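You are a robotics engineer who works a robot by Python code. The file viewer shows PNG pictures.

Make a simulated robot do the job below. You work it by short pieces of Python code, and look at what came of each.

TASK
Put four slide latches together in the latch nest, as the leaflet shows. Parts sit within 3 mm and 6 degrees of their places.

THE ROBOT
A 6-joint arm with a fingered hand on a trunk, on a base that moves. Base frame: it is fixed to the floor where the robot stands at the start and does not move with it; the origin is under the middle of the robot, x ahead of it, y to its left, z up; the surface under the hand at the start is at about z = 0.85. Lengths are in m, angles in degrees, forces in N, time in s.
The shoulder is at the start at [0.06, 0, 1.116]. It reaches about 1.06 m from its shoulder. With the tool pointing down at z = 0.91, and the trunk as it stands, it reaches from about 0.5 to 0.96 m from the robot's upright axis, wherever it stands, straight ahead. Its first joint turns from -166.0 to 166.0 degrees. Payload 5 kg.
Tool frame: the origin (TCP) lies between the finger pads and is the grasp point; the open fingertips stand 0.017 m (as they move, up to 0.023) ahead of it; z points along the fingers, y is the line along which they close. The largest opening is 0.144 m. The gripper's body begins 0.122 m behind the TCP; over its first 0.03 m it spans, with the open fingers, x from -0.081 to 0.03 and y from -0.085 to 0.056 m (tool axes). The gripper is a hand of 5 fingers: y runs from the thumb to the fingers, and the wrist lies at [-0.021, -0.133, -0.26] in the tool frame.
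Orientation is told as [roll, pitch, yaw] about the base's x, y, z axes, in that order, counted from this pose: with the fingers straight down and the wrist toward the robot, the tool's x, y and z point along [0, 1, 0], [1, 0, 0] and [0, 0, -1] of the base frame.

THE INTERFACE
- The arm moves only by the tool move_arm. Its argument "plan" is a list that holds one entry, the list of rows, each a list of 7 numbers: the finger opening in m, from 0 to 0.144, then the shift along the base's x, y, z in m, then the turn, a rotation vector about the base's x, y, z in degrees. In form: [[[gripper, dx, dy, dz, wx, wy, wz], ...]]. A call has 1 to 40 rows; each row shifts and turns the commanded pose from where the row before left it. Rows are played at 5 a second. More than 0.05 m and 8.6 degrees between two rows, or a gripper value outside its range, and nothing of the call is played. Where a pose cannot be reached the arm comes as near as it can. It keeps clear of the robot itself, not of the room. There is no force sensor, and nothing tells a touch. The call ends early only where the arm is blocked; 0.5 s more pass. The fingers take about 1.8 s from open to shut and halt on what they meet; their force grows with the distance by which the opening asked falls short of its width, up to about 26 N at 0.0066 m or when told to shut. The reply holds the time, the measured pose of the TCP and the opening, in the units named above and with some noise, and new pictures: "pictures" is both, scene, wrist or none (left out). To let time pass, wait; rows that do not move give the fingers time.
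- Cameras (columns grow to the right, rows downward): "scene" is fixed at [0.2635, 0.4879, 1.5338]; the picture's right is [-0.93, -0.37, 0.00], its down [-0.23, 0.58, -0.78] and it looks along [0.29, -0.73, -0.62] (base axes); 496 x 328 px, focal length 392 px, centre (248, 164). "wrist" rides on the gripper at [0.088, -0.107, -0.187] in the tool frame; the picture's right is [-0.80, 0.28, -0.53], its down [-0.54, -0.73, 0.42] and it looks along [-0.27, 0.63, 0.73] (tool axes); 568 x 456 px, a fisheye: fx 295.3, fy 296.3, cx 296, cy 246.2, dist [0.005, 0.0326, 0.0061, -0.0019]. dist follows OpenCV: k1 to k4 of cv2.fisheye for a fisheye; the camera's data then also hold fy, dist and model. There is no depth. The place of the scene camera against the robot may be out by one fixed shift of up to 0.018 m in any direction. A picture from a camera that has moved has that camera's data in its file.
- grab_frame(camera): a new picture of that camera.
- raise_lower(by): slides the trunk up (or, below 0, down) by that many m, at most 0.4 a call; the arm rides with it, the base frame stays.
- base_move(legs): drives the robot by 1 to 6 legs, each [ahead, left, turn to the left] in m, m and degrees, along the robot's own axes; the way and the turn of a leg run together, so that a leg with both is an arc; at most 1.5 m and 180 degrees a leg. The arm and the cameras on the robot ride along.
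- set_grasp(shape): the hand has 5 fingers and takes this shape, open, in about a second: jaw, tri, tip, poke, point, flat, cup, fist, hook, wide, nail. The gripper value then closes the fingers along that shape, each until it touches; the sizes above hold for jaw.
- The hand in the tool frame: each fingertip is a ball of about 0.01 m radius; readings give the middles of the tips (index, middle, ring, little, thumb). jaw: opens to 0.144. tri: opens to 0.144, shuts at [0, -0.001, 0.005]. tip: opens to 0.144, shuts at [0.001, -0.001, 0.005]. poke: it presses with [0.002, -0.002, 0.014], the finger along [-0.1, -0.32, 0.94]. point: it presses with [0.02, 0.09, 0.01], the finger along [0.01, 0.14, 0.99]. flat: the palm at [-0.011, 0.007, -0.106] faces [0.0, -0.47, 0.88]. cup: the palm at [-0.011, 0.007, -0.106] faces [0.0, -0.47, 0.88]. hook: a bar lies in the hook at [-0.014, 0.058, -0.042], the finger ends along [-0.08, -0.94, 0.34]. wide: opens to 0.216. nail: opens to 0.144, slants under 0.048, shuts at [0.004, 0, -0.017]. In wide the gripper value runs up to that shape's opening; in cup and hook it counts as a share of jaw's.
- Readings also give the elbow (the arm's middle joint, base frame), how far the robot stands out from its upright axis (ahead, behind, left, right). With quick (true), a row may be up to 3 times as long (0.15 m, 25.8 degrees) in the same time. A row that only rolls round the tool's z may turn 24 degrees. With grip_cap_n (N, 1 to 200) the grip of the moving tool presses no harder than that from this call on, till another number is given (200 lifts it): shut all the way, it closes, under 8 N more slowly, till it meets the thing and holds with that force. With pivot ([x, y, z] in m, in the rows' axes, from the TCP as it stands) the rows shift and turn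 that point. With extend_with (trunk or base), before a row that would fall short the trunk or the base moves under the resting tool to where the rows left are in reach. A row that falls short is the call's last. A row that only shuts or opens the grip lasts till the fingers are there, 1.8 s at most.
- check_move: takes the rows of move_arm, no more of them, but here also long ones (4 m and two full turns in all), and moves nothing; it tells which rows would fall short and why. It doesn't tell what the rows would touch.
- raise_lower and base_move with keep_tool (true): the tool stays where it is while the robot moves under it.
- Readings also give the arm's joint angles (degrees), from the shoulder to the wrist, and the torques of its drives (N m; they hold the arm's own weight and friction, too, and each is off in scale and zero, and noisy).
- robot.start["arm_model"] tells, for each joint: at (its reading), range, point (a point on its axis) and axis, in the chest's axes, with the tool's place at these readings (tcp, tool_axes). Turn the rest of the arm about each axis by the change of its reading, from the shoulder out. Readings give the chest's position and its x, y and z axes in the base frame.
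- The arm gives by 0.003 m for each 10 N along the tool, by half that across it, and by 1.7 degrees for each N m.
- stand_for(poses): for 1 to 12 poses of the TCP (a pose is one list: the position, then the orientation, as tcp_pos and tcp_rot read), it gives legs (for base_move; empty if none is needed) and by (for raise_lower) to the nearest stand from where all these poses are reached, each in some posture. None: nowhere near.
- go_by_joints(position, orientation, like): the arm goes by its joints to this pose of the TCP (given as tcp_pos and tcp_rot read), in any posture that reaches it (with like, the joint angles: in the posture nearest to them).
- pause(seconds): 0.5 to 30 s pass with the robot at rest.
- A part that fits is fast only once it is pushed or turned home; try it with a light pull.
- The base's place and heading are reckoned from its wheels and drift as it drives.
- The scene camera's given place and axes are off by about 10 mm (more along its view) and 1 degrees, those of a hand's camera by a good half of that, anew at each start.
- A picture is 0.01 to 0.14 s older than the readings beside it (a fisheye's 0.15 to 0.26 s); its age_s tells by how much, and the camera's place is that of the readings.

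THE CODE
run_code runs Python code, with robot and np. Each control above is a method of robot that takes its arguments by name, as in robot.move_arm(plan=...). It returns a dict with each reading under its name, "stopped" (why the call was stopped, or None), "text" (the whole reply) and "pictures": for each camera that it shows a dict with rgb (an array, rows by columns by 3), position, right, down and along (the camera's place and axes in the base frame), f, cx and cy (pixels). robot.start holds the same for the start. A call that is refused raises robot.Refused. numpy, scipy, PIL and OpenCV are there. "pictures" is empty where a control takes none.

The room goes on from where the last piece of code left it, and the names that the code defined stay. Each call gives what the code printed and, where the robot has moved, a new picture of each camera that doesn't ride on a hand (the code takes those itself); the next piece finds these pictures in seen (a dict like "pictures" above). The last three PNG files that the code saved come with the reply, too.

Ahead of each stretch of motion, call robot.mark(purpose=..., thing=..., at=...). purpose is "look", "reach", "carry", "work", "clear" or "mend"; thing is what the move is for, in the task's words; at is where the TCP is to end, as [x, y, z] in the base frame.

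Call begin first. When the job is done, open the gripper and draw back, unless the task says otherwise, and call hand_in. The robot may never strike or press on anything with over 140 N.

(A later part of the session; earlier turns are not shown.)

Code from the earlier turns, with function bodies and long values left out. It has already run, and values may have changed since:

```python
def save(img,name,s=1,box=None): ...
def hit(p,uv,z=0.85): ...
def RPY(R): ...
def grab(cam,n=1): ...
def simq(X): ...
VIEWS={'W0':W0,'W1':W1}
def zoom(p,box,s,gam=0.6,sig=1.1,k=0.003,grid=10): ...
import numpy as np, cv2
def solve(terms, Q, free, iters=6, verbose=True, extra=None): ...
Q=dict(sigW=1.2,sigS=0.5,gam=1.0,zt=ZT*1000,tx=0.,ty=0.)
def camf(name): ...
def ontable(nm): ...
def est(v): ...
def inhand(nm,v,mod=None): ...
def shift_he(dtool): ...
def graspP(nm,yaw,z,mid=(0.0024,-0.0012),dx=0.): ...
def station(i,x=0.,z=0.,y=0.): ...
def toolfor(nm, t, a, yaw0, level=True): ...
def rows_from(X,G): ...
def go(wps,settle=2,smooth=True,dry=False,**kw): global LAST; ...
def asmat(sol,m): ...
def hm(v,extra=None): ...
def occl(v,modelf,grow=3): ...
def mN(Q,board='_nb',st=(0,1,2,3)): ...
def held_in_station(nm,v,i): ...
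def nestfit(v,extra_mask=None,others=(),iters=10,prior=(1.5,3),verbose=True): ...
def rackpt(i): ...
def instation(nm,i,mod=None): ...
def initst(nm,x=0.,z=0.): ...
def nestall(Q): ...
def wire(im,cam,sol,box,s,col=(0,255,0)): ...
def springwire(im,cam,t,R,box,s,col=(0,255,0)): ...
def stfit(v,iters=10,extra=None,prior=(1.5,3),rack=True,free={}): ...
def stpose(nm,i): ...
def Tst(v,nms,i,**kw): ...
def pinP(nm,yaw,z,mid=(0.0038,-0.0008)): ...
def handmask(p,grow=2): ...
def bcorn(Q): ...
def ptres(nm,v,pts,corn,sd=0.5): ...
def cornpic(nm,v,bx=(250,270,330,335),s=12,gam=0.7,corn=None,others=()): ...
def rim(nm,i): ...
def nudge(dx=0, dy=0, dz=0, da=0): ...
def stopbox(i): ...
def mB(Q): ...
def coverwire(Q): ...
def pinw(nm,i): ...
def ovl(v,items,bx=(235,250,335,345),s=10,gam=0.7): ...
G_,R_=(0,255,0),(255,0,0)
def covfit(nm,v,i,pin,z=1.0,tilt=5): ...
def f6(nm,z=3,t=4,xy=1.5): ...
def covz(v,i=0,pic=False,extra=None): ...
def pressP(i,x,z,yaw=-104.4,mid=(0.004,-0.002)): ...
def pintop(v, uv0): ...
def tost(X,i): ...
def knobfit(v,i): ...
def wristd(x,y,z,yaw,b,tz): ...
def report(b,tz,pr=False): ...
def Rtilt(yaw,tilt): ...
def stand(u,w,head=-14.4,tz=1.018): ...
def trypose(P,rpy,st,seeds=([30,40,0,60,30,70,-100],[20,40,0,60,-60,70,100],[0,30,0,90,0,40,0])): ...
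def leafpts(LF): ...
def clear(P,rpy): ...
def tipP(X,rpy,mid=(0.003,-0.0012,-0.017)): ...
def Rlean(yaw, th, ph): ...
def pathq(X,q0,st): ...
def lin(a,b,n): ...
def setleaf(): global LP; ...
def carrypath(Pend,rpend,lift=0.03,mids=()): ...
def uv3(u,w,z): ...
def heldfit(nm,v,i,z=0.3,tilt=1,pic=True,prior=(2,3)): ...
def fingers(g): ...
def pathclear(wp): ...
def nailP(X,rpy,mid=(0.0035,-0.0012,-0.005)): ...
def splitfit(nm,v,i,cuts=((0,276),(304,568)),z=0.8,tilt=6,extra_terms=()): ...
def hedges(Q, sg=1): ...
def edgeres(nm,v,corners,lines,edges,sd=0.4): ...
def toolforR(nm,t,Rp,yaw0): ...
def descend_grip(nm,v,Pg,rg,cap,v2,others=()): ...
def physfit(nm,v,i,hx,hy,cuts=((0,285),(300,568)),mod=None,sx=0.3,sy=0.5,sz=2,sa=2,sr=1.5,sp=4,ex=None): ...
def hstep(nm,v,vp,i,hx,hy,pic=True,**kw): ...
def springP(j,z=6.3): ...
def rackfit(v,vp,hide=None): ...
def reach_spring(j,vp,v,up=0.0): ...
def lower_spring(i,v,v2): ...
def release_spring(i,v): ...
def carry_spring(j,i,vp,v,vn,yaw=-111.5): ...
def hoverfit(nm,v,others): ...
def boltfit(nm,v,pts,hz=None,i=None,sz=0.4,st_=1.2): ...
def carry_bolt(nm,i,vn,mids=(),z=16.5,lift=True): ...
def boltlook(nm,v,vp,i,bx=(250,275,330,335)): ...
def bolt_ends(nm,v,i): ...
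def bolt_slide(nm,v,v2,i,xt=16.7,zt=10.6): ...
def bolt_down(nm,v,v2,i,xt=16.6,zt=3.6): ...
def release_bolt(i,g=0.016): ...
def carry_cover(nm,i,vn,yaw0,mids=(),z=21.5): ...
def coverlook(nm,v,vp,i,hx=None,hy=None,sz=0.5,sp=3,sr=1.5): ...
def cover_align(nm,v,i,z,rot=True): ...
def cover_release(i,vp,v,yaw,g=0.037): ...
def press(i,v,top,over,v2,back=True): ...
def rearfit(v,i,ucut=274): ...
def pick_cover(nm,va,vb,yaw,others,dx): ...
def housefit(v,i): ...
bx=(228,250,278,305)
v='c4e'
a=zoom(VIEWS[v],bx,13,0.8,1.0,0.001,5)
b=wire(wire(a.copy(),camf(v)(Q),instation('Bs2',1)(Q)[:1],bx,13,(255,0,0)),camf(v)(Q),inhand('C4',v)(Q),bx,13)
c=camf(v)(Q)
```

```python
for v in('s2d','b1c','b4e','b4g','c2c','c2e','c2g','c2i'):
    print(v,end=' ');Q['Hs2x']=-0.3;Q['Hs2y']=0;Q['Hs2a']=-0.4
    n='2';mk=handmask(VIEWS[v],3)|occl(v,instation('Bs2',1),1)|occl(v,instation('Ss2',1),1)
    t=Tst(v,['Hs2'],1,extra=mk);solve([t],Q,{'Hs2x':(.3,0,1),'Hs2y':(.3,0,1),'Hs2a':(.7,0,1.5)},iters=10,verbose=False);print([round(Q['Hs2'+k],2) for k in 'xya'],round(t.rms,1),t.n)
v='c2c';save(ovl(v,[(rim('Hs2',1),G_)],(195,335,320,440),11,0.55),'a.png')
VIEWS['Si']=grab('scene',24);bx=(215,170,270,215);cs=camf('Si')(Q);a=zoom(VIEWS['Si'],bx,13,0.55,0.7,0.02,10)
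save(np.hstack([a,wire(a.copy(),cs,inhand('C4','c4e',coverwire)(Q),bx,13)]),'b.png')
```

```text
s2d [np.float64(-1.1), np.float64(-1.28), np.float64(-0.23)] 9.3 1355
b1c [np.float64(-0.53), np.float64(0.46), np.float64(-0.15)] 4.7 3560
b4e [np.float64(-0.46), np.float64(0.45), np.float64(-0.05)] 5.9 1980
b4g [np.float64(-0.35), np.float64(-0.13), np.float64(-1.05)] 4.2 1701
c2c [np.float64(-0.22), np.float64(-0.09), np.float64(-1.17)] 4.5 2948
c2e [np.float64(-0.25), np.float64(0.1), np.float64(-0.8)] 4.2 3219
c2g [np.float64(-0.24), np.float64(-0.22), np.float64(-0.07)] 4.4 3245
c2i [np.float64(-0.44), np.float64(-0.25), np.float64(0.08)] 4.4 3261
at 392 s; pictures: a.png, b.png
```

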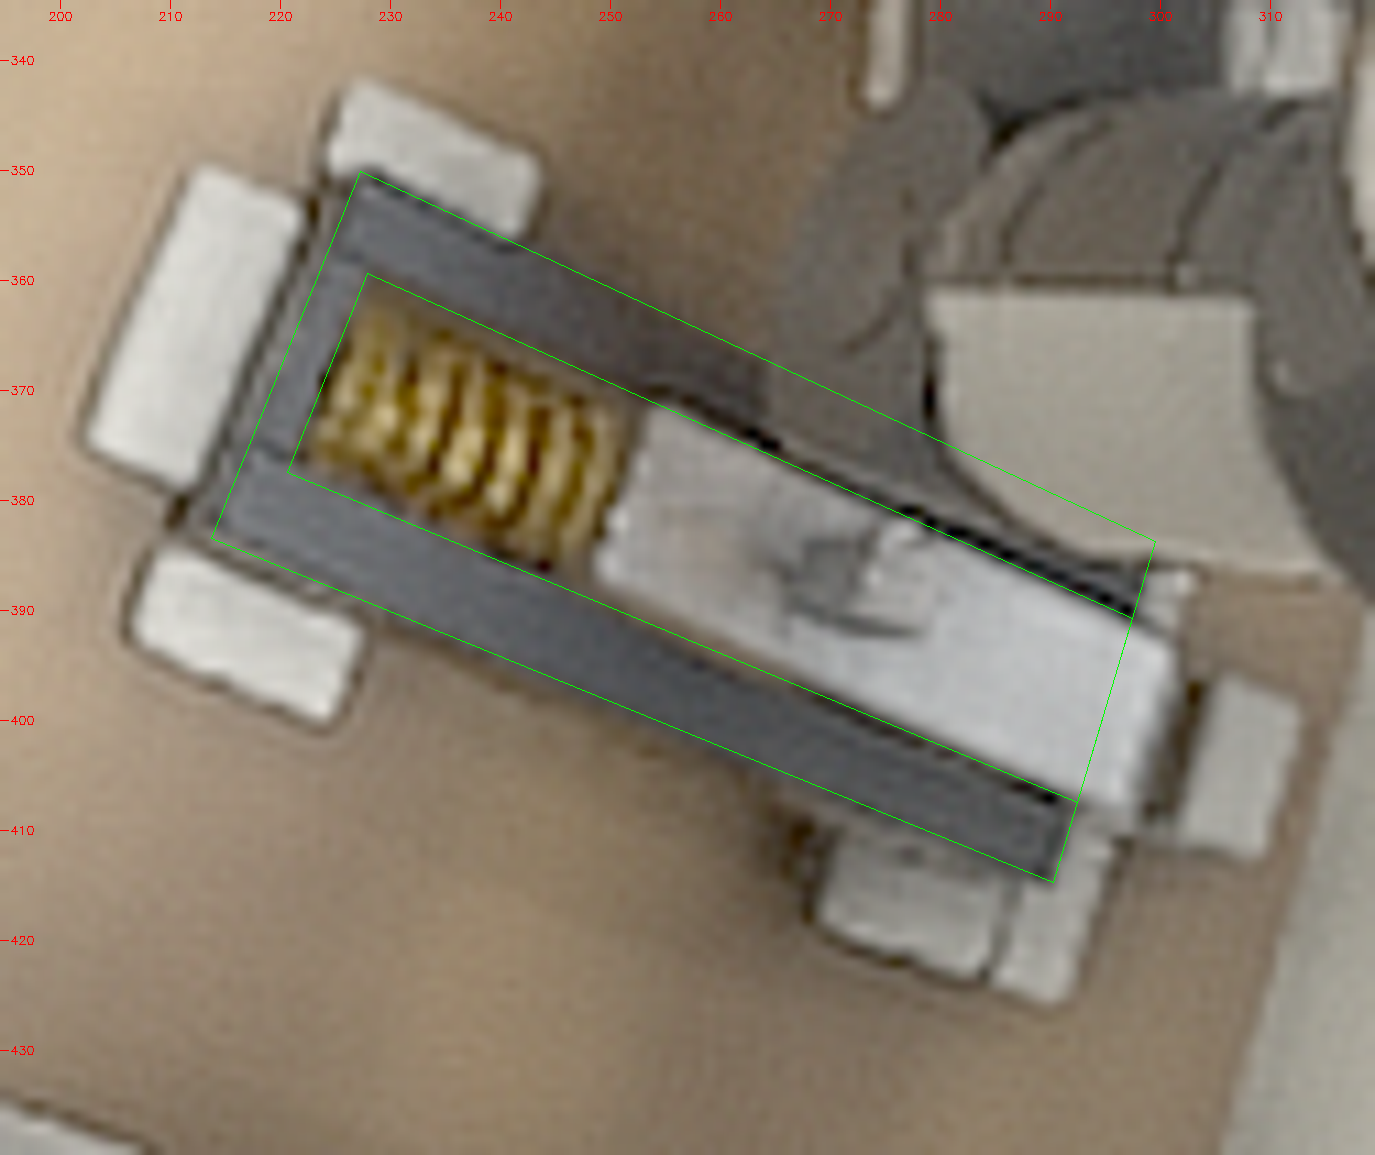

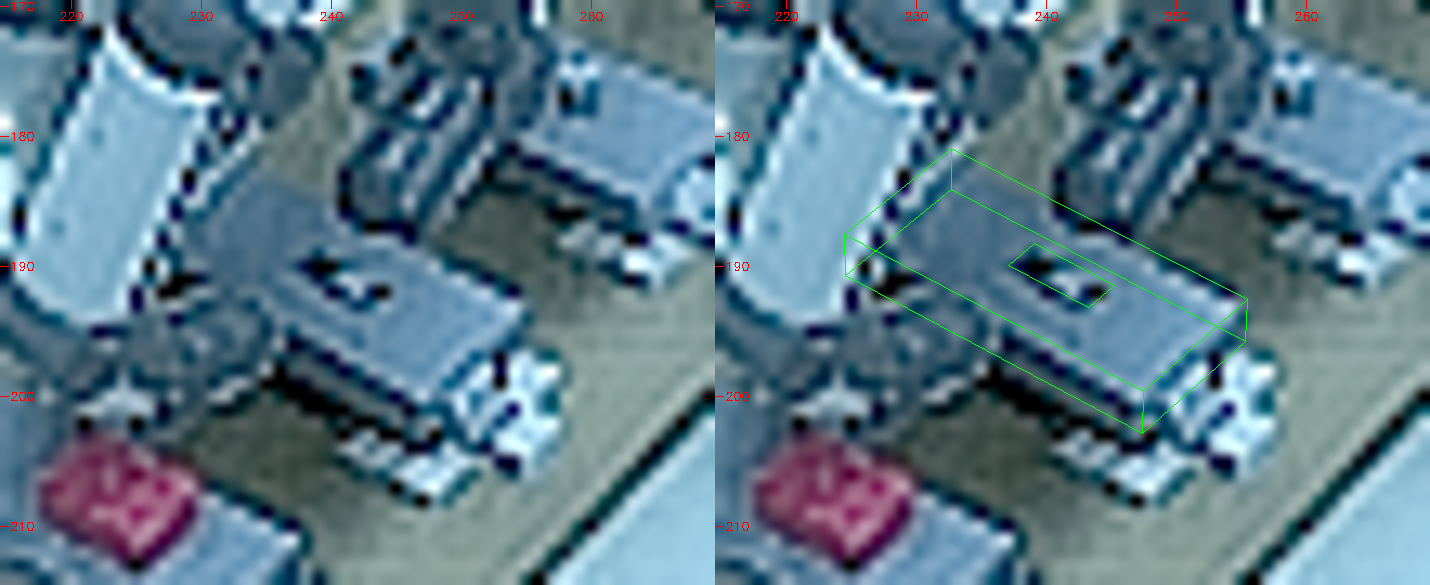

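View /workdir/runs/start0/a.png

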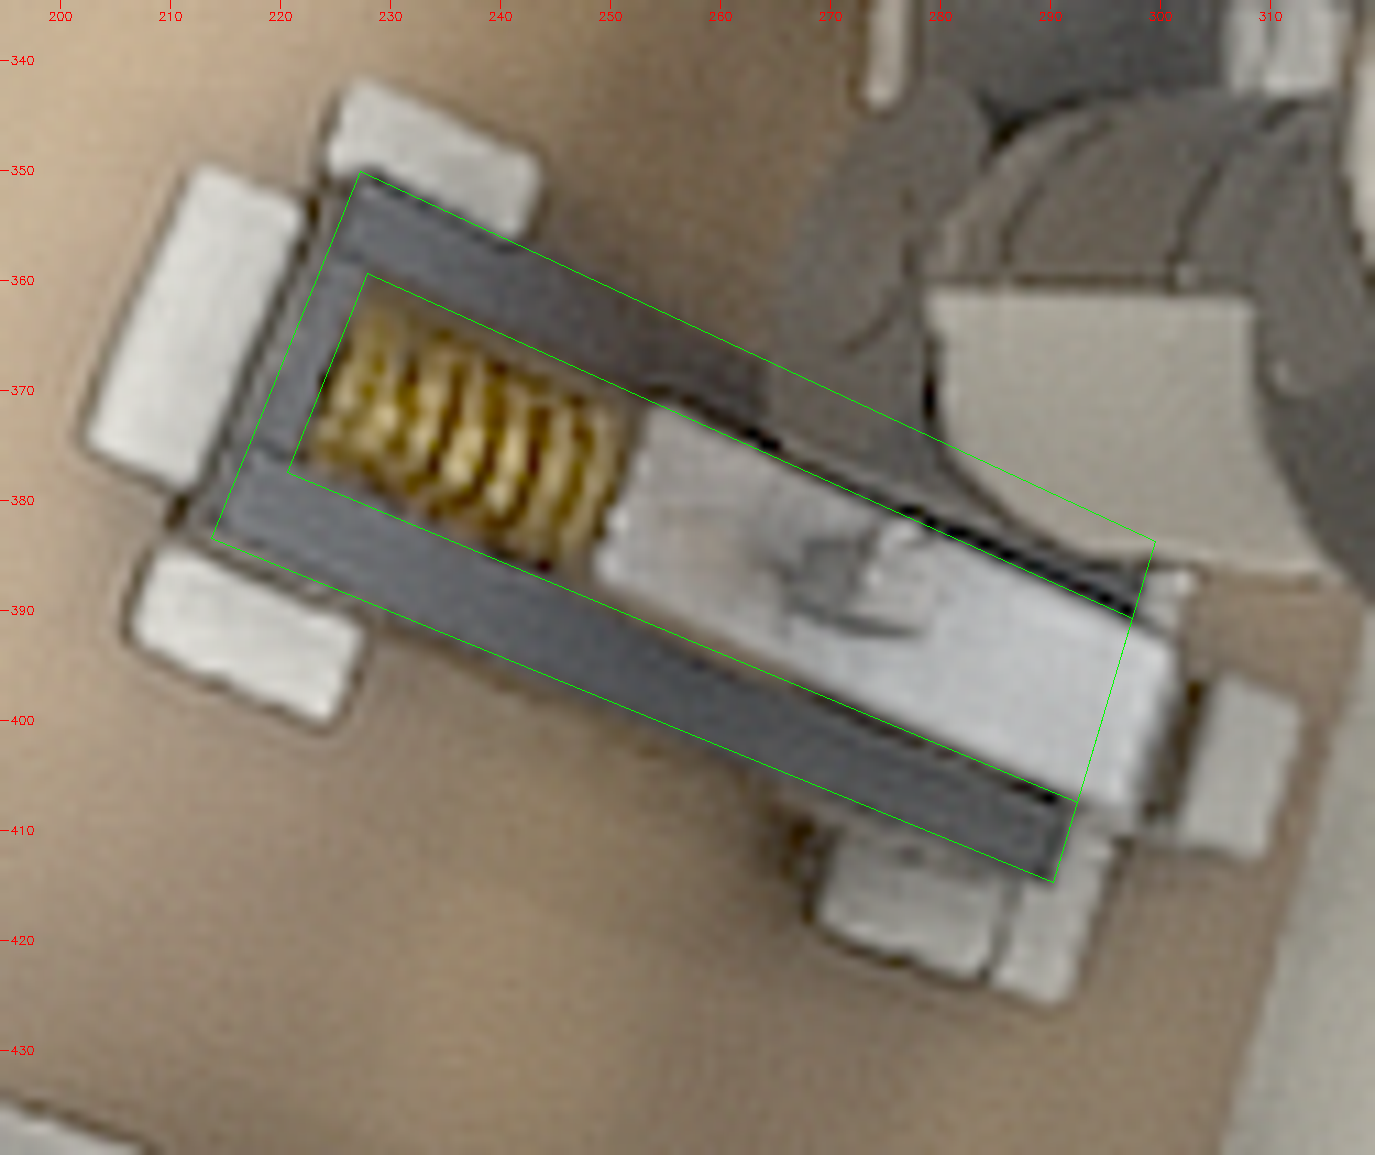

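```python
import inspect
robot.mark(purpose='mend',thing='cover for latch 2',at=[0.545,-0.124,0.859])
P1,r1=nudge(0,0,3.0,0);P2,r2=nudge(-0.1,-0.6,4.0,1.25)
go([(P1,r1,None,0.003),(P2,r2,None,0.002)],settle=2)
d=coverlook('C4','c4f','c4e',1,-1.7,8.2)
print([round(Q['C4h'+k],2) for k in 'xyzrpa'])
```

```text
t 393.1 cmd [ 0.5453 -0.1236  0.8668] tcp [0.5447, -0.1232, 0.8665] [-0.1, 0.5, 74.0] open 0.026 tips [0.003, 0.0222, -0.0157] [0.003, -0.0261, -0.0182] tq [-2.05, -16.89, 0.07, -16.47, 2.03, 1.53, -0.44] None
c4f tool by camera [ 0.5452 -0.1241  0.8669] [-6.000e-02  6.300e-01  7.396e+01]
c4f.0=2.34(0.05) c4f.1=2.16(0.06) c4f.2=-1.01(0.04) c4f.3=-3.50(0.26) c4f.4=-0.81(0.22) c4f.5=-3.43(0.18)
it 10 rms [('c4f:N', 5.7), ('c4f:R', 7.6)]
est [ 0.5472 -0.1256  0.8682] [ 0.09  0.4  73.9 ]
part in station 2 xyz [-0.19  0.36 13.82] rpy [-1.85 -0.68 -0.25]
C4hx=-2.37(0.24) C4hy=9.06(0.24) C4hz=6.29(0.33) C4ha=91.85(0.36) C4hr=-1.53(0.45) C4hp=-2.25(0.63)
it 10 rms [('c4f:C4', 7.4), ('c4f:C4', 4.0)]
part in station 2 xyz [ 0.45  0.88 13.53] rpy [-1.14 -2.35  0.12]
housing [np.float64(-0.44), np.float64(-0.25), np.float64(0.08)]
[np.float64(-2.37), np.float64(9.06), np.float64(6.29), np.float64(-1.53), np.float64(-2.25), np.float64(91.85)]
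at 393 s; pictures: scene, a.png
```

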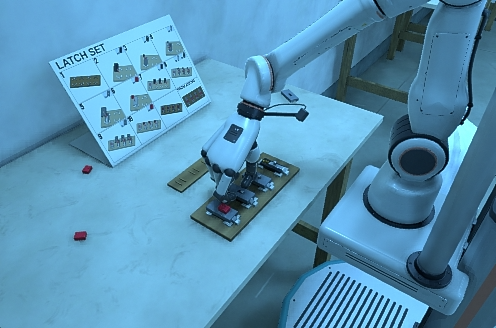

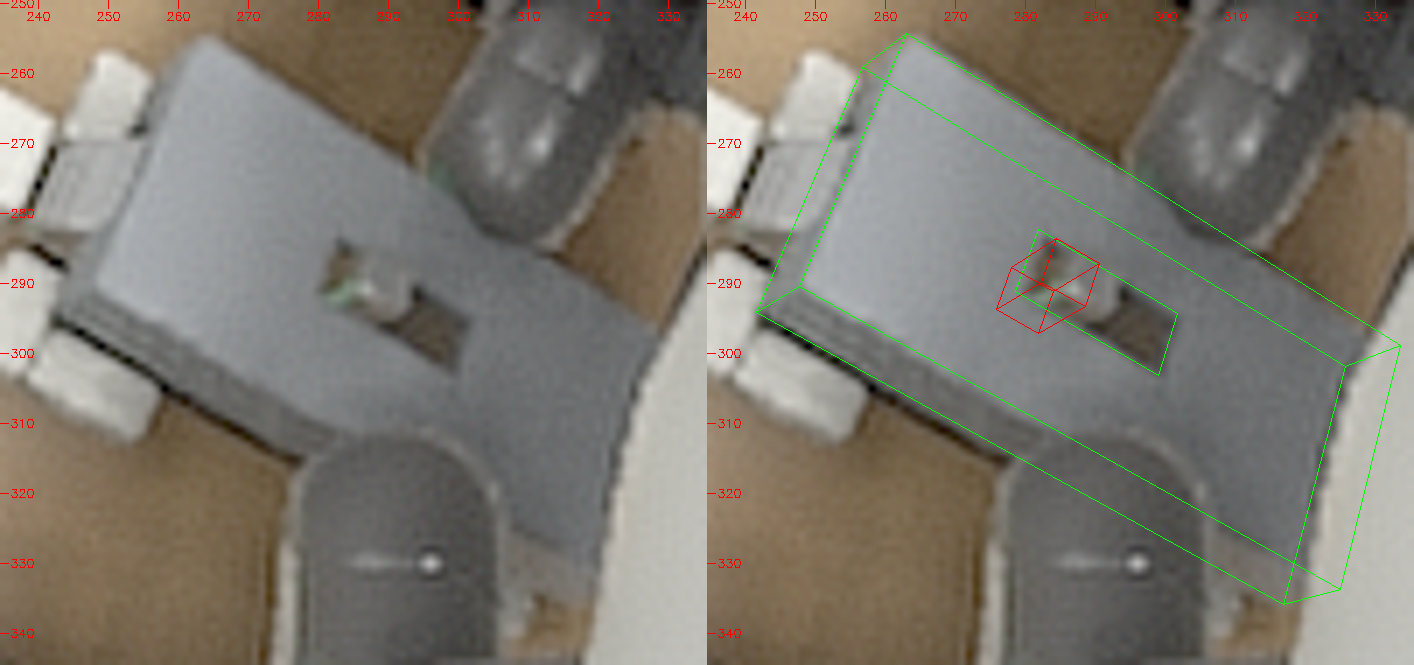

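```python
for v in ['c4c','c4d','c4e','c4f']:
    if v in VIEWS: print(v,VIEWS[v]['read']['joint torques'],'est',np.round(tost(est(v)[0],1),2),'cmd',np.round(tost(VIEWS[v]['cmd'][0],1),2),'tcp',np.round(tost(np.array(VIEWS[v]['read']['tcp_pos']),1),2),np.round(RPY(est(v)[1]),2),VIEWS[v]['read']['opening'])
import copy
Qs=dict(Q)
for v in ['c4d','c4e','c4f']:
    ex=occl(v,pinw('Bs2',1),2)
    for k,x in zip('xyzarp',(-0.4,0,13,0,0,0)):Q['Cs2'+k]=x
    t=Tst(v,['Hs2','Cs2'],1,extra=ex)
    for z in (12.3,13.5,15):
        Q['Cs2z']=z
        solve([t],Q,{'Cs2x':(.3,None,3),'Cs2y':(.3,None,3),'Cs2a':(.7,None,3),'Cs2r':(1.5,-1,1.5),'Cs2p':(.7,0,2)},iters=15)
Q.clear();Q.update(Qs)
save(np.hstack([ovl(v,[],(235,250,336,345),7,0.55) for v in ('c4e','c4f')]),'a.png')
```

```text
c4c [-0.73, -17.12, -0.89, -17.11, 2.04, 1.55, -0.44] est [-8.93 -3.13 15.96] cmd [-7.12 -2.6  14.21] tcp [-6.31 -2.22 13.08] [ 2.35  2.11 74.75] 0.0254
c4d [-1.39, -16.07, -1.13, -16.73, 1.85, 1.35, -0.47] est [-9.05  0.01  9.68] cmd [-6.56 -0.82  8.05] tcp [-6.53 -1.35  7.78] [ 0.24  0.44 72.88] 0.0259
c4e [-0.96, -13.31, -0.76, -13.82, 0.91, 0.6, -0.59] est [-8.58 -0.61  7.49] cmd [-6.26 -2.02  1.75] tcp [-5.56 -2.34  5.68] [ 0.08  0.33 72.86] 0.0272
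c4f [-2.05, -16.89, 0.07, -16.47, 2.03, 1.53, -0.44] est [-8.67 -1.18  7.22] cmd [-6.36 -2.62  5.75] tcp [-5.63 -2.87  5.48] [ 0.09  0.4  73.9 ] 0.026
Cs2x=-1.04(0.21) Cs2y=-0.61(0.17) Cs2a=-0.23(0.39) Cs2r=-2.12(0.46) Cs2p=-1.48(0.66)
it 13 rms [('c4d:st', 6.1)]
Cs2x=-1.04(0.21) Cs2y=0.18(0.17) Cs2a=-0.90(0.35) Cs2r=-1.76(0.44) Cs2p=-0.49(0.57)
it 5 rms [('c4d:st', 6.1)]
Cs2x=-0.67(0.21) Cs2y=1.14(0.16) Cs2a=-1.03(0.38) Cs2r=-1.26(0.43) Cs2p=-0.36(0.67)
it 5 rms [('c4d:st', 6.0)]
Cs2x=-0.57(0.20) Cs2y=-0.76(0.15) Cs2a=-0.20(0.35) Cs2r=-2.86(0.45) Cs2p=-0.82(0.59)
it 9 rms [('c4e:st', 6.1)]
Cs2x=-0.50(0.21) Cs2y=-0.08(0.15) Cs2a=-0.36(0.36) Cs2r=-2.52(0.44) Cs2p=-0.28(0.65)
it 4 rms [('c4e:st', 6.1)]
Cs2x=0.18(0.23) Cs2y=0.86(0.16) Cs2a=0.02(0.35) Cs2r=-1.70(0.41) Cs2p=-0.69(0.67)
it 15 rms [('c4e:st', 6.1)]
Cs2x=-0.15(0.21) Cs2y=-0.30(0.13) Cs2a=0.75(0.28) Cs2r=-1.57(0.42) Cs2p=-1.72(0.58)
it 8 rms [('c4f:st', 6.5)]
Cs2x=0.18(0.19) Cs2y=0.49(0.17) Cs2a=0.72(0.31) Cs2r=-1.10(0.41) Cs2p=-1.71(0.55)
it 9 rms [('c4f:st', 6.5)]
Cs2x=0.58(0.21) Cs2y=1.57(0.18) Cs2a=0.34(0.33) Cs2r=-0.59(0.40) Cs2p=-1.57(0.60)
it 11 rms [('c4f:st', 6.5)]
at 393 s; pictures: a.png
```

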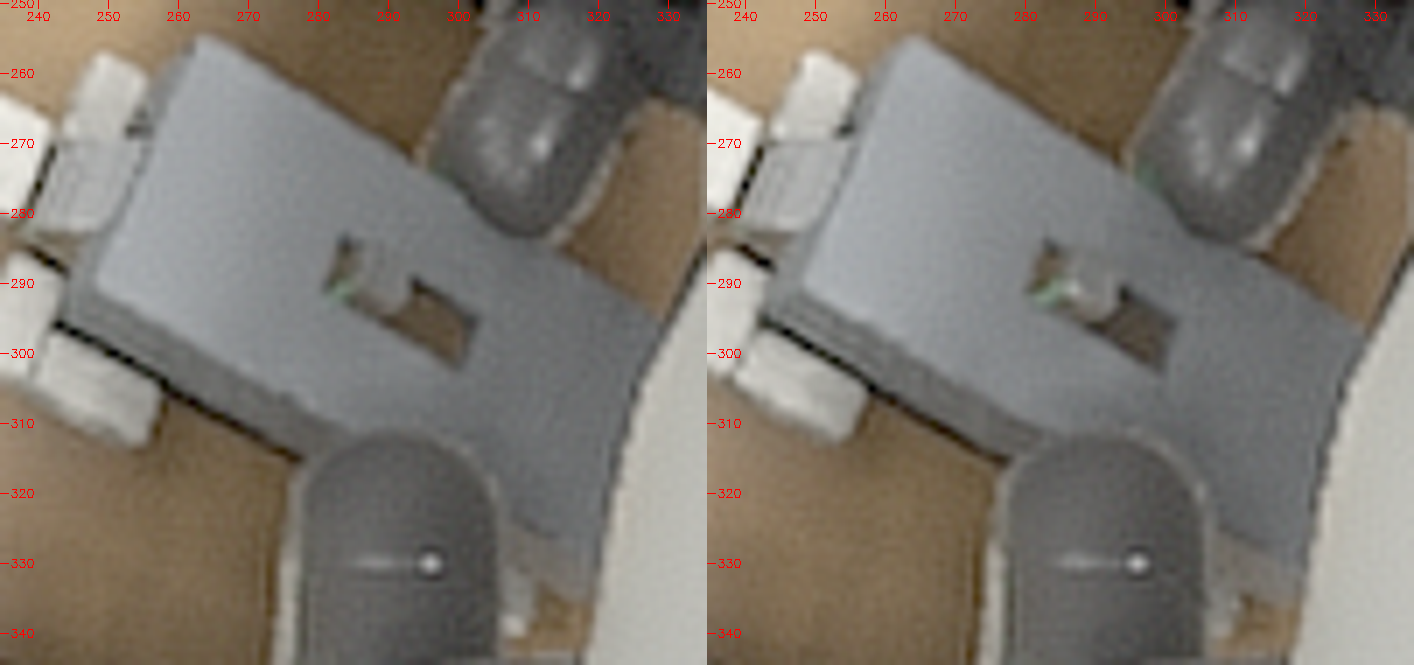

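```python
robot.mark(purpose='carry',thing='cover for latch 2',at=[0.5454,-0.1234,0.8625])
P,r=nudge(-0.15,-0.15,-4.3,0)
go([(P,r,None,0.0022)],settle=2)
d=coverlook('C4','c4g','c4f',1,-2.0,8.6)
v='c4g';print('est',np.round(tost(est(v)[0],1),2),'cmd',np.round(tost(VIEWS[v]['cmd'][0],1),2),'tcp',np.round(tost(np.array(VIEWS[v]['read']['tcp_pos']),1),2))
```

```text
t 394.4 cmd [ 0.5455 -0.1235  0.8625] tcp [0.5433, -0.123, 0.8648] [-0.2, 0.5, 74.0] open 0.0259 tips [0.003, 0.0222, -0.0157] [0.003, -0.0261, -0.0182] tq [-1.12, -14.96, 0.18, -15.1, 1.79, 1.04, -0.52] None
c4g tool by camera [ 0.5462 -0.1231  0.8663] [-0.1   0.58 74.02]
c4g.0=0.92(0.07) c4g.1=2.53(0.07) c4g.2=-1.17(0.05) c4g.3=-2.73(0.31) c4g.4=-0.91(0.29) c4g.5=-3.67(0.23)
it 10 rms [('c4g:N', 5.7), ('c4g:R', 7.5)]
est [ 0.5471 -0.1252  0.8668] [4.000e-02 3.700e-01 7.393e+01]
part in station 2 xyz [ 0.65  0.53 12.05] rpy [-1.16 -2.3   0.14]
C4hx=-2.49(0.23) C4hy=8.71(0.20) C4hz=5.72(0.31) C4ha=91.85(0.35) C4hr=-1.47(0.47) C4hp=-1.68(0.60)
it 6 rms [('c4g:C4', 6.4), ('c4g:C4', 3.6)]
part in station 2 xyz [ 0.3   0.66 11.49] rpy [-1.1  -1.73  0.15]
housing [np.float64(-0.44), np.float64(-0.25), np.float64(0.08)]
est [-8.47 -1.54  5.74] cmd [-6.51 -2.77  1.45] tcp [-4.22 -2.72  3.78]
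at 394 s; pictures: scene, a.png
```

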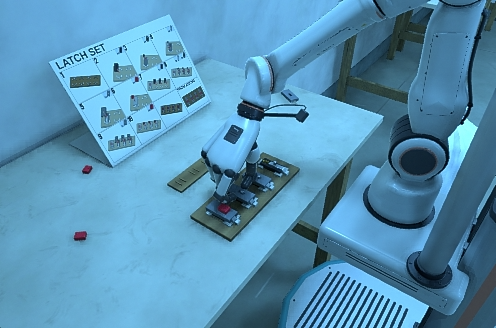

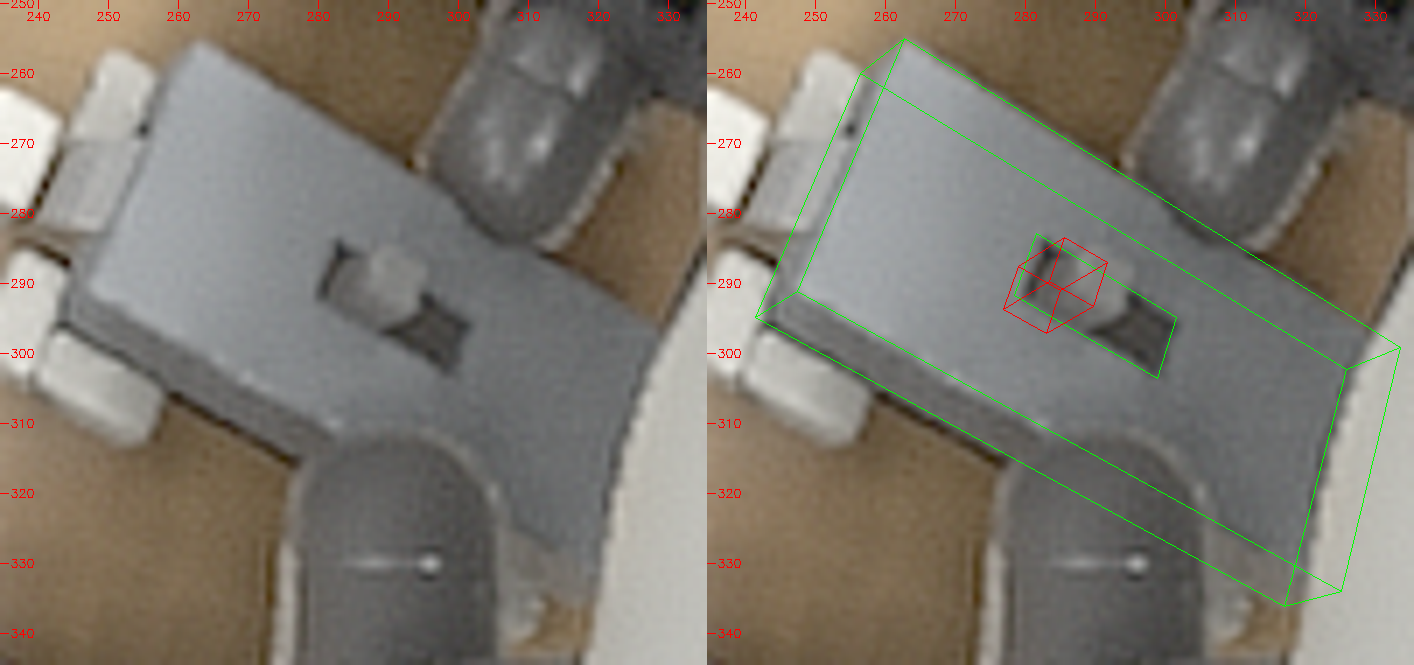

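```python
v='c4g'
bx=(190,200,370,440)
save(np.hstack([ovl(v,[],bx,4,0.6),ovl(v,[(instation('Cs3',2,coverwire),G_),(pinw('Bs3',2),R_),(pinw('Bs2',1),R_),(instation('Cs1',0,coverwire),G_),(nestall,(0,0,255))],bx,4,0.6)]),'a.png')
```

```text
at 394 s; pictures: a.png
```

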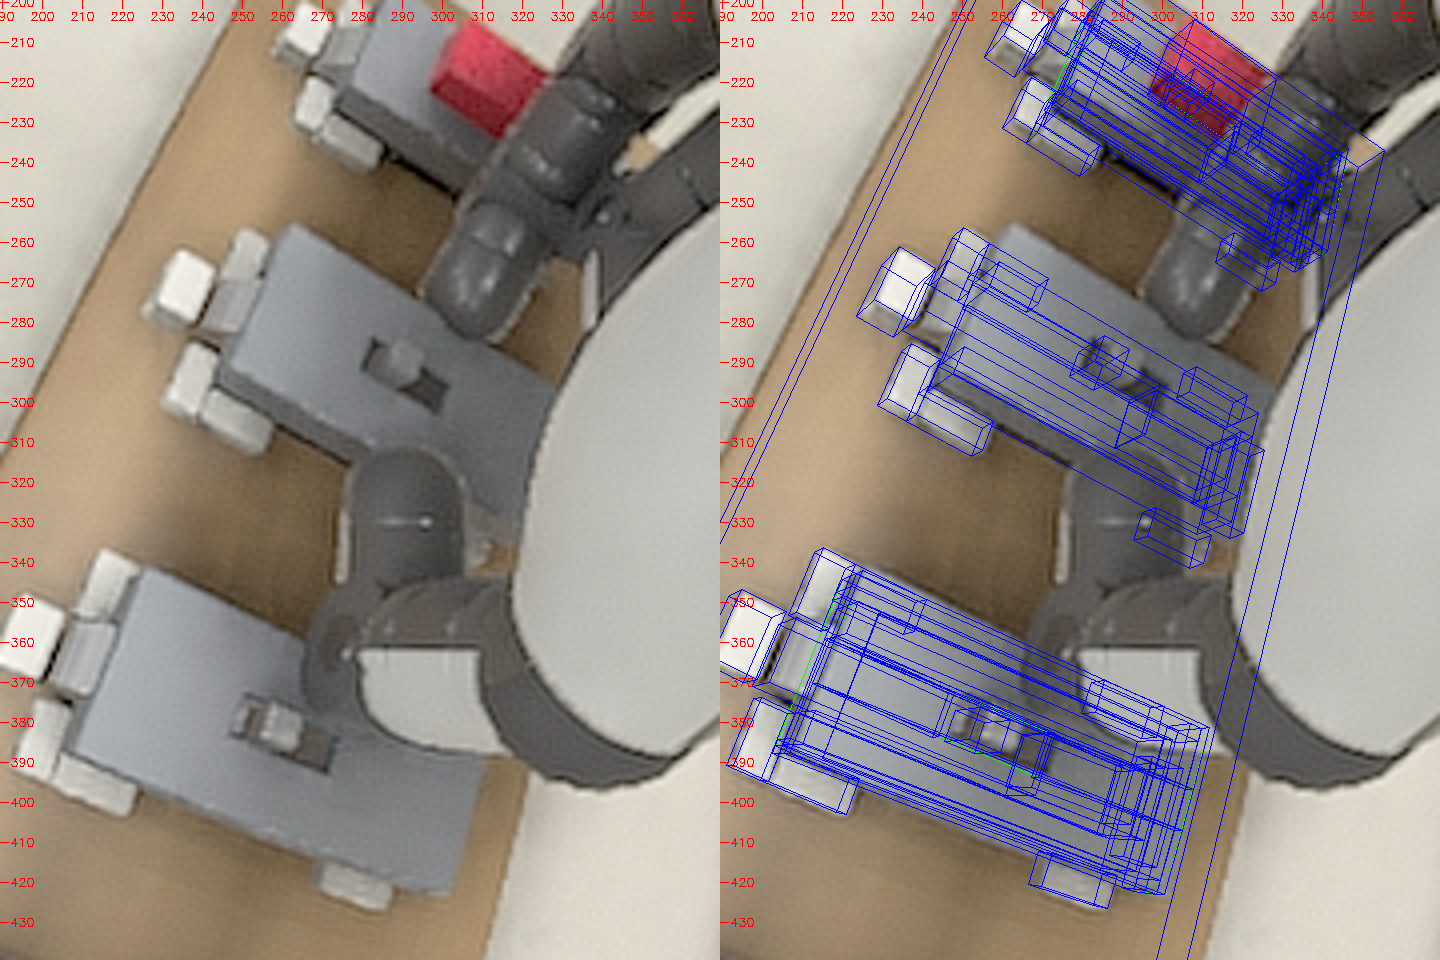

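```python
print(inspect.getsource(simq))
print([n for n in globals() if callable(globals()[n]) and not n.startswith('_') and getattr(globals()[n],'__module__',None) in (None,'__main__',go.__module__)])
v='c4g'
bx=(235,250,336,345)
save(np.hstack([ovl(v,[(pinw('Bs2',1),R_)],(270,270,320,320),12,0.6),ovl(v,[(pinw('Bs3',2),R_),(instation('Cs3',2,coverwire),G_)],(235,360,285,410),12,0.6)]),'a.png')
print({k:round(Q[k],2) for k in('bL','bW','bH','bP','bPW','bPH','bC','cL','cW','cH','cS0','cS1','cSW','cT')})
```

```text
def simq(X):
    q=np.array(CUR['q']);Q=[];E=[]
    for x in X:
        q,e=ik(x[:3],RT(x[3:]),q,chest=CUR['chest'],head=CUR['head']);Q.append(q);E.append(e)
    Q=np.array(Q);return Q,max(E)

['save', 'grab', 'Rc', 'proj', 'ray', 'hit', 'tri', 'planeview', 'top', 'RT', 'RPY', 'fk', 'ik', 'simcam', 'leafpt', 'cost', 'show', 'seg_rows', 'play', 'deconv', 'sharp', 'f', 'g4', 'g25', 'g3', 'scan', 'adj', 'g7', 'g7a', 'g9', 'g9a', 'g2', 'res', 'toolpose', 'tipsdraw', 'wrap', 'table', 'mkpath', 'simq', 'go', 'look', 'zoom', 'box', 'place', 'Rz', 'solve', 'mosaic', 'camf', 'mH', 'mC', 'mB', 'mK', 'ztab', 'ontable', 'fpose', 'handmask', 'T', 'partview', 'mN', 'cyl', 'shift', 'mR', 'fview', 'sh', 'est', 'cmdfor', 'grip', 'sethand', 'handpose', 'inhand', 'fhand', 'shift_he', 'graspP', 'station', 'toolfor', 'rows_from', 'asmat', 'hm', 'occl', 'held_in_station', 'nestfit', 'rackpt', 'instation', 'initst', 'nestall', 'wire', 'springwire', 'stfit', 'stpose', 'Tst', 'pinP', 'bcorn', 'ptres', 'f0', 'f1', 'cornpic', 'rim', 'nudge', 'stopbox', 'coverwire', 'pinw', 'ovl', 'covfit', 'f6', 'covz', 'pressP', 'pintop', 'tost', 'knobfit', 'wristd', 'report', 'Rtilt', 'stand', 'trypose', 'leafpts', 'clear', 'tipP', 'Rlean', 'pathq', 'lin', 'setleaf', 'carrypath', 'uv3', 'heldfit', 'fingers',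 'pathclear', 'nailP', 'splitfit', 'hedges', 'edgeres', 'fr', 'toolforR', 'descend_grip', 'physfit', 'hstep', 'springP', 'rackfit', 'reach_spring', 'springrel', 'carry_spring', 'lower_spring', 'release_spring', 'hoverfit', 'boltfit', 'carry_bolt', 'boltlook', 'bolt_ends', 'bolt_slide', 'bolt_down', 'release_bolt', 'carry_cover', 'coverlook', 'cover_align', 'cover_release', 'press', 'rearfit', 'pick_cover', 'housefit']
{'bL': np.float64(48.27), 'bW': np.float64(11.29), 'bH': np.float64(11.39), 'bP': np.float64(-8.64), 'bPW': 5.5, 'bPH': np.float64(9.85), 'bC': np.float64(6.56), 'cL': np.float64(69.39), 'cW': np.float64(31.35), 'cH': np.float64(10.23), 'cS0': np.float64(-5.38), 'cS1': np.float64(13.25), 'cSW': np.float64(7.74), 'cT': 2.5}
at 394 s; pictures: a.png
```

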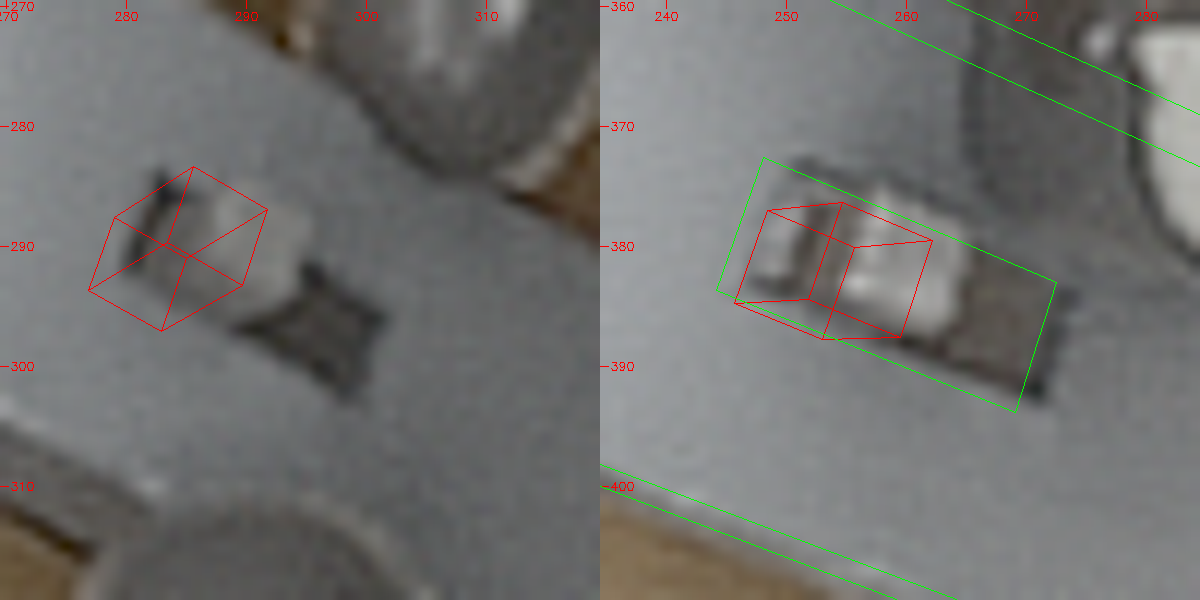

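```python
print([k for k in VIEWS if k.startswith('c')])
for v in VIEWS:
    if v.startswith(('c1','c2','c3','c4')) and v+'.0' in Q:
        P=est(v)[0];i=int(np.argmin([np.linalg.norm(P-station(i)) for i in range(4)]));print(v,i,np.round(tost(P,i),1),np.round(tost(VIEWS[v]['cmd'][0],i),1),VIEWS[v]['read']['opening'],VIEWS[v]['read']['joint torques'])
for n in('C1','C2','C4'):print(n,[round(Q.get(n+'h'+k,0),2) for k in 'xyzrpa'])
```

```text
['c1a', 'c1b', 'c1c', 'c1d', 'c1e', 'c1f', 'c1g', 'c1h', 'c1i', 'c1j', 'c1k', 'c1l', 'c1m', 'c1n', 'c1o', 'c2a', 'c2b', 'c2c', 'c2d', 'c2e', 'c2f', 'c2g', 'c2h', 'c2i', 'c4a', 'c4b', 'c4c', 'c4d', 'c4e', 'c4f', 'c4g']
c1a 0 [   8.4 -156.4   11.9] [   7.2 -155.9   11. ] 0.0424 [-1.16, -24.6, -0.33, -17.92, 1.69, 0.82, -0.41]
c1b 0 [   6.  -156.2  -15.2] [   5.9 -155.4  -17.5] 0.0429 [-1.54, -24.3, -0.48, -16.17, 1.35, 0.86, -0.44]
c1c 0 [   3.7 -154.5   28.6] [   2.2 -153.2   27.5] 0.0274 [-1.15, -24.63, -1.04, -18.49, 1.53, 0.59, -0.5]
c1d 0 [ 3.9  1.9 24.4] [ 2.4  2.4 22.1] 0.0273 [-1.42, -26.13, -0.18, -15.88, -1.78, 0.75, -0.43]
c1e 0 [ 4.1 -0.  12.6] [ 2.1  1.2 11. ] 0.0273 [-1.24, -25.98, -0.58, -16.62, -1.65, 0.91, -0.44]
c1f 0 [2.7 0.6 6.2] [1.7 1.7 2. ] 0.0281 [-1.99, -22.98, -1.11, -13.4, -0.87, 0.6, -0.64]
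c1g 0 [2.7 0.8 4.2] [ 2.3  1.7 -3.5] 0.029 [-1.3, -19.61, -0.32, -10.8, -0.25, 0.7, -0.65]
c1h 0 [  9.5 -12.8  44.2] [  8.3 -12.3  42. ] 0.0418 [-0.48, -25.04, 0.03, -16.55, -1.68, 0.74, -0.57]
c1i 0 [-2.1  2.  17.1] [-4.2  2.5 15.4] 0.0 [-0.9, -25.66, -0.28, -16.36, -1.63, 0.71, -0.45]
c1j 0 [-2.7  2.3 13. ] [-4.2  2.5  1.4] 0.0 [-1.51, -14.71, -0.61, -9.66, 0.46, -0.4, -0.72]
c1k 0 [-2.9  1.9 11.9] [-4.2  2.5 -4.6] 0.0 [-2.26, -11.19, -0.73, -7.1, 1.79, -0.49, -1.1]
c1l 0 [  4.5 -14.7  43.1] [  2.8 -13.5  41.4] 0.0416 [-1.54, -25.2, -0.54, -17.56, -1.82, 0.7, -0.5]
c1m 0 [3.5 2.1 4. ] [0.9 2.7 2.9] 0.026 [-1.22, -26.58, -0.54, -15.52, -1.83, 0.9, -0.4]
c1n 0 [2.9 1.7 7.7] [0.9 2.7 6.9] 0.0251 [-0.72, -26.11, 0.24, -17.13, -1.86, 0.83, -0.51]
c1o 0 [ 2.4  5.9 40.7] [ 0.9  6.7 38.6] 0.0409 [-1.48, -25.2, -0.38, -16.39, -1.76, 0.71, -0.54]
c2a 0 [-294.3 -116.5   10.6] [-293.8 -117.7    7.2] 0.0413 [-1.63, -37.24, -0.42, -18.37, -2.16, -0.39, -0.47]
c2b 0 [-297.  -113.6  -14.5] [-294.9 -116.2  -18.7] 0.0294 [-2.04, -35.76, -0.87, -18.13, -1.42, -0.17, -0.58]
c2c 2 [ 2.  -1.7 17.3] [ 2.6 -1.6 14.4] 0.0276 [-0.64, -18.42, -1.01, -15.65, -1.14, 1.25, -0.58]
c2d 2 [0.7 0.7 9.7] [1.7 0.5 7.7] 0.0276 [-1.65, -19.43, -0.67, -14.25, -1.26, 1.43, -0.46]
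c2e 2 [0.6 0.9 4.1] [1.8 0.2 1.7] 0.0276 [-1.31, -19.47, -0.1, -14.08, -1.04, 1.3, -0.5]
c2f 2 [0.9 0.4 3.1] [ 1.9  0.  -0.7] 0.028 [-1.66, -17.3, -0.37, -13.56, -0.36, 1.07, -0.62]
c2g 2 [-3.   2.8 18.4] [-1.9  2.  15.7] 0.0001 [-1.77, -18.94, -0.25, -14.85, -1.25, 1.31, -0.47]
c2h 2 [-2.8  3.3 11.9] [-1.9  2.  -7.1] 0.0022 [-1.53, -4.52, 0.05, -5.94, 2.15, -2.7, -1.15]
c2i 2 [-2.7  2.4 17.8] [-1.9  2.  15.7] 0.0002 [-1.25, -18.02, -1.02, -14.87, -1.17, 1.23, -0.48]
c4a 3 [-383.5  328.6    8.2] [-383.4  330.     7.5] 0.0416 [-1.03, -39.59, -0.49, -19.88, 2.36, 0.99, -0.46]
c4b 3 [-380.9  331.2  -15.3] [-382.3  331.6  -16.2] 0.0266 [-1.68, -40.26, -0.6, -19.11, 2.34, 1.2, -0.41]
c4c 1 [-8.9 -3.1 16. ] [-7.1 -2.6 14.2] 0.0254 [-0.73, -17.12, -0.89, -17.11, 2.04, 1.55, -0.44]
c4d 1 [-9.   0.   9.7] [-6.6 -0.8  8.1] 0.0259 [-1.39, -16.07, -1.13, -16.73, 1.85, 1.35, -0.47]
c4e 1 [-8.6 -0.6  7.5] [-6.3 -2.   1.8] 0.0272 [-0.96, -13.31, -0.76, -13.82, 0.91, 0.6, -0.59]
c4f 1 [-8.7 -1.2  7.2] [-6.4 -2.6  5.8] 0.026 [-2.05, -16.89, 0.07, -16.47, 2.03, 1.53, -0.44]
c4g 1 [-8.5 -1.5  5.7] [-6.5 -2.8  1.5] 0.0259 [-1.12, -14.96, 0.18, -15.1, 1.79, 1.04, -0.52]
C1 [np.float64(1.52), np.float64(2.18), np.float64(2.79), np.float64(2.15), np.float64(-2.23), np.float64(-87.8)]
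C2 [np.float64(-0.02), np.float64(0.58), np.float64(5.26), np.float64(0.87), np.float64(2.02), np.float64(-90.51)]
C4 [np.float64(-2.49), np.float64(8.71), np.float64(5.72), np.float64(-1.47), np.float64(-1.68), np.float64(91.85)]
at 394 s; pictures: none, as the robot has not moved
```

```python
v='c4g'
save(np.hstack([ovl(v,[],(274,276,308,310),20,0.8),ovl(v,[],(242,366,276,400),20,0.8)]),'a.png')
save(np.hstack([ovl('c4e',[],(274,276,308,310),20,0.8),ovl('c4f',[],(274,276,308,310),20,0.8)]),'b.png')
```

```text
at 394 s; pictures: a.png, b.png
```

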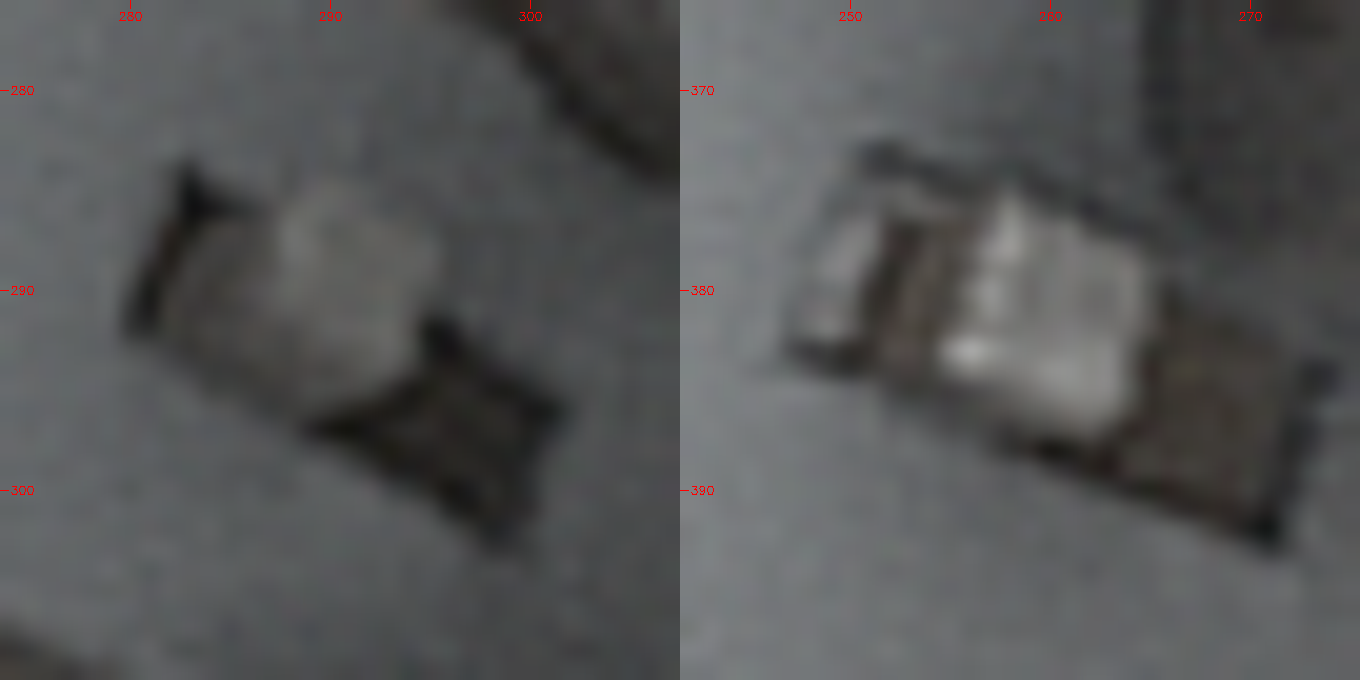

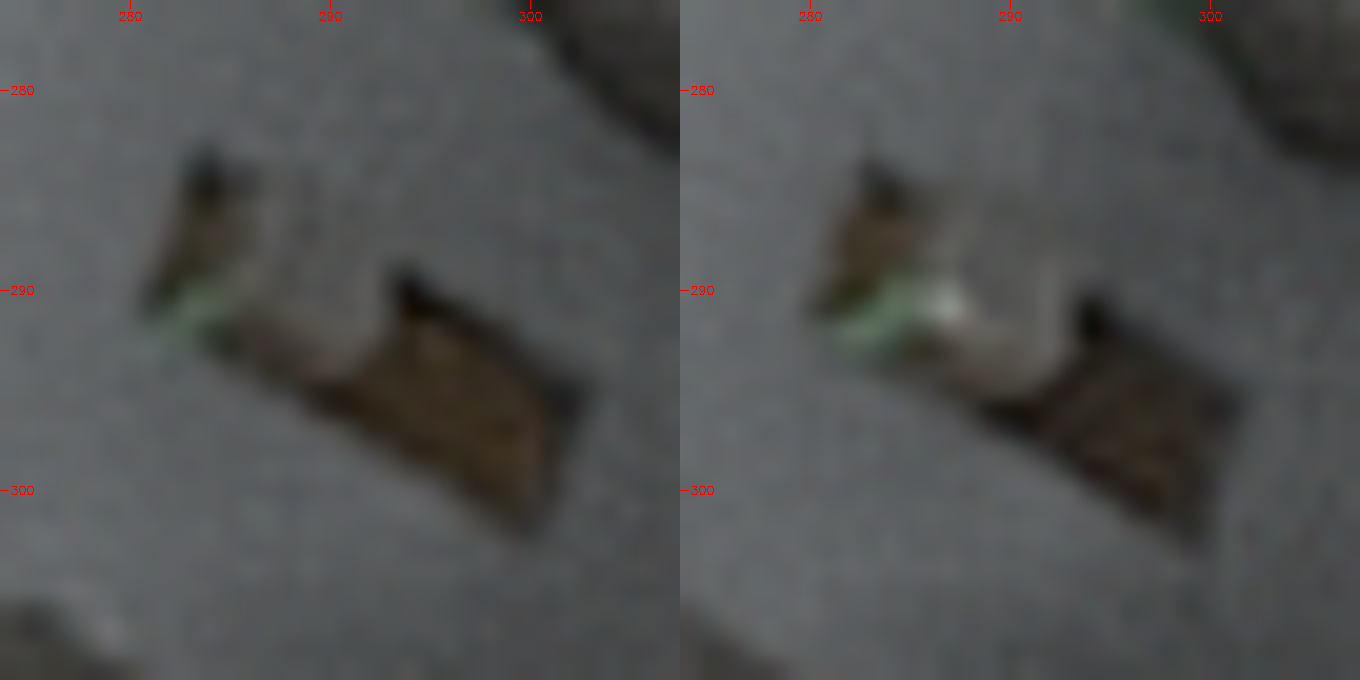

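```python
def bp(v,uv,i,z):
    p=camf(v)(Q);return tost(hit(p,np.array(uv,float),station(i,0,z)[2]),i)[:2]
for v,i,pin,sl in (('c4g',1,(291.2,288.3),[(282.7,283.7),(279.5,292),(298.7,303),(301.8,295.5)]),('c4g',2,(260.2,381.3),[(250.3,372.7),(246.7,383.5),(271.5,393),(274.5,383.5)]),
   ('c4e',1,(290,288),[(283.5,283),(280.5,291.3),(300,302.3),(303,295)]),('c4f',1,(289.7,288.8),[(283,283.5),(280,291.5),(299,302.7),(301.7,295.3)])):
    print(v,i,'pin',[(z,np.round(bp(v,pin,i,z),1)) for z in (25,26,27,28)])
    print('   slot',[(z,np.round(np.mean([bp(v,s,i,z) for s in sl],0),1)) for z in (18.4,19.4,20.4,22.4)])
    print('   ',np.round([bp(v,s,i,19.4) for s in sl],1).tolist())
```

```text
c4g 1 pin [(25, array([ 5.8, -1.3])), (26, array([ 6.3, -0.7])), (27, array([ 6.7, -0.1])), (28, array([7.1, 0.5]))]
   slot [(18.4, array([ 2. , -1.2])), (19.4, array([ 2.4, -0.6])), (20.4, array([ 2.8, -0. ])), (22.4, array([3.7, 1.2]))]
    [[11.1, -4.5], [11.3, 3.0], [-6.1, 3.1], [-6.8, -4.0]]
c4g 2 pin [(25, array([ 6.1, -0.3])), (26, array([ 6.6, -0.1])), (27, array([7. , 0.1])), (28, array([7.4, 0.3]))]
   slot [(18.4, array([ 2.4, -0.6])), (19.4, array([ 2.8, -0.4])), (20.4, array([ 3.2, -0.2])), (22.4, array([4.1, 0.2]))]
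    [[12.1, -4.1], [12.0, 3.4], [-6.4, 3.0], [-6.5, -3.8]]
c4e 1 pin [(25, array([ 5.9, -1.5])), (26, array([ 6.4, -0.8])), (27, array([ 6.8, -0.2])), (28, array([7.2, 0.4]))]
   slot [(18.4, array([ 0.3, -2.4])), (19.4, array([ 0.8, -1.8])), (20.4, array([ 1.2, -1.2])), (22.4, array([ 2.1, -0.1]))]
    [[9.8, -5.9], [10.0, 1.6], [-7.9, 2.0], [-8.7, -5.0]]
c4f 1 pin [(25, array([ 6. , -0.9])), (26, array([ 6.4, -0.3])), (27, array([6.8, 0.3])), (28, array([7.3, 0.9]))]
   slot [(18.4, array([ 1. , -2.1])), (19.4, array([ 1.4, -1.5])), (20.4, array([ 1.9, -0.9])), (22.4, array([2.7, 0.3]))]
    [[10.1, -5.4], [10.3, 1.9], [-7.2, 2.3], [-7.6, -4.6]]
at 394 s; pictures: none, as the robot has not moved
```

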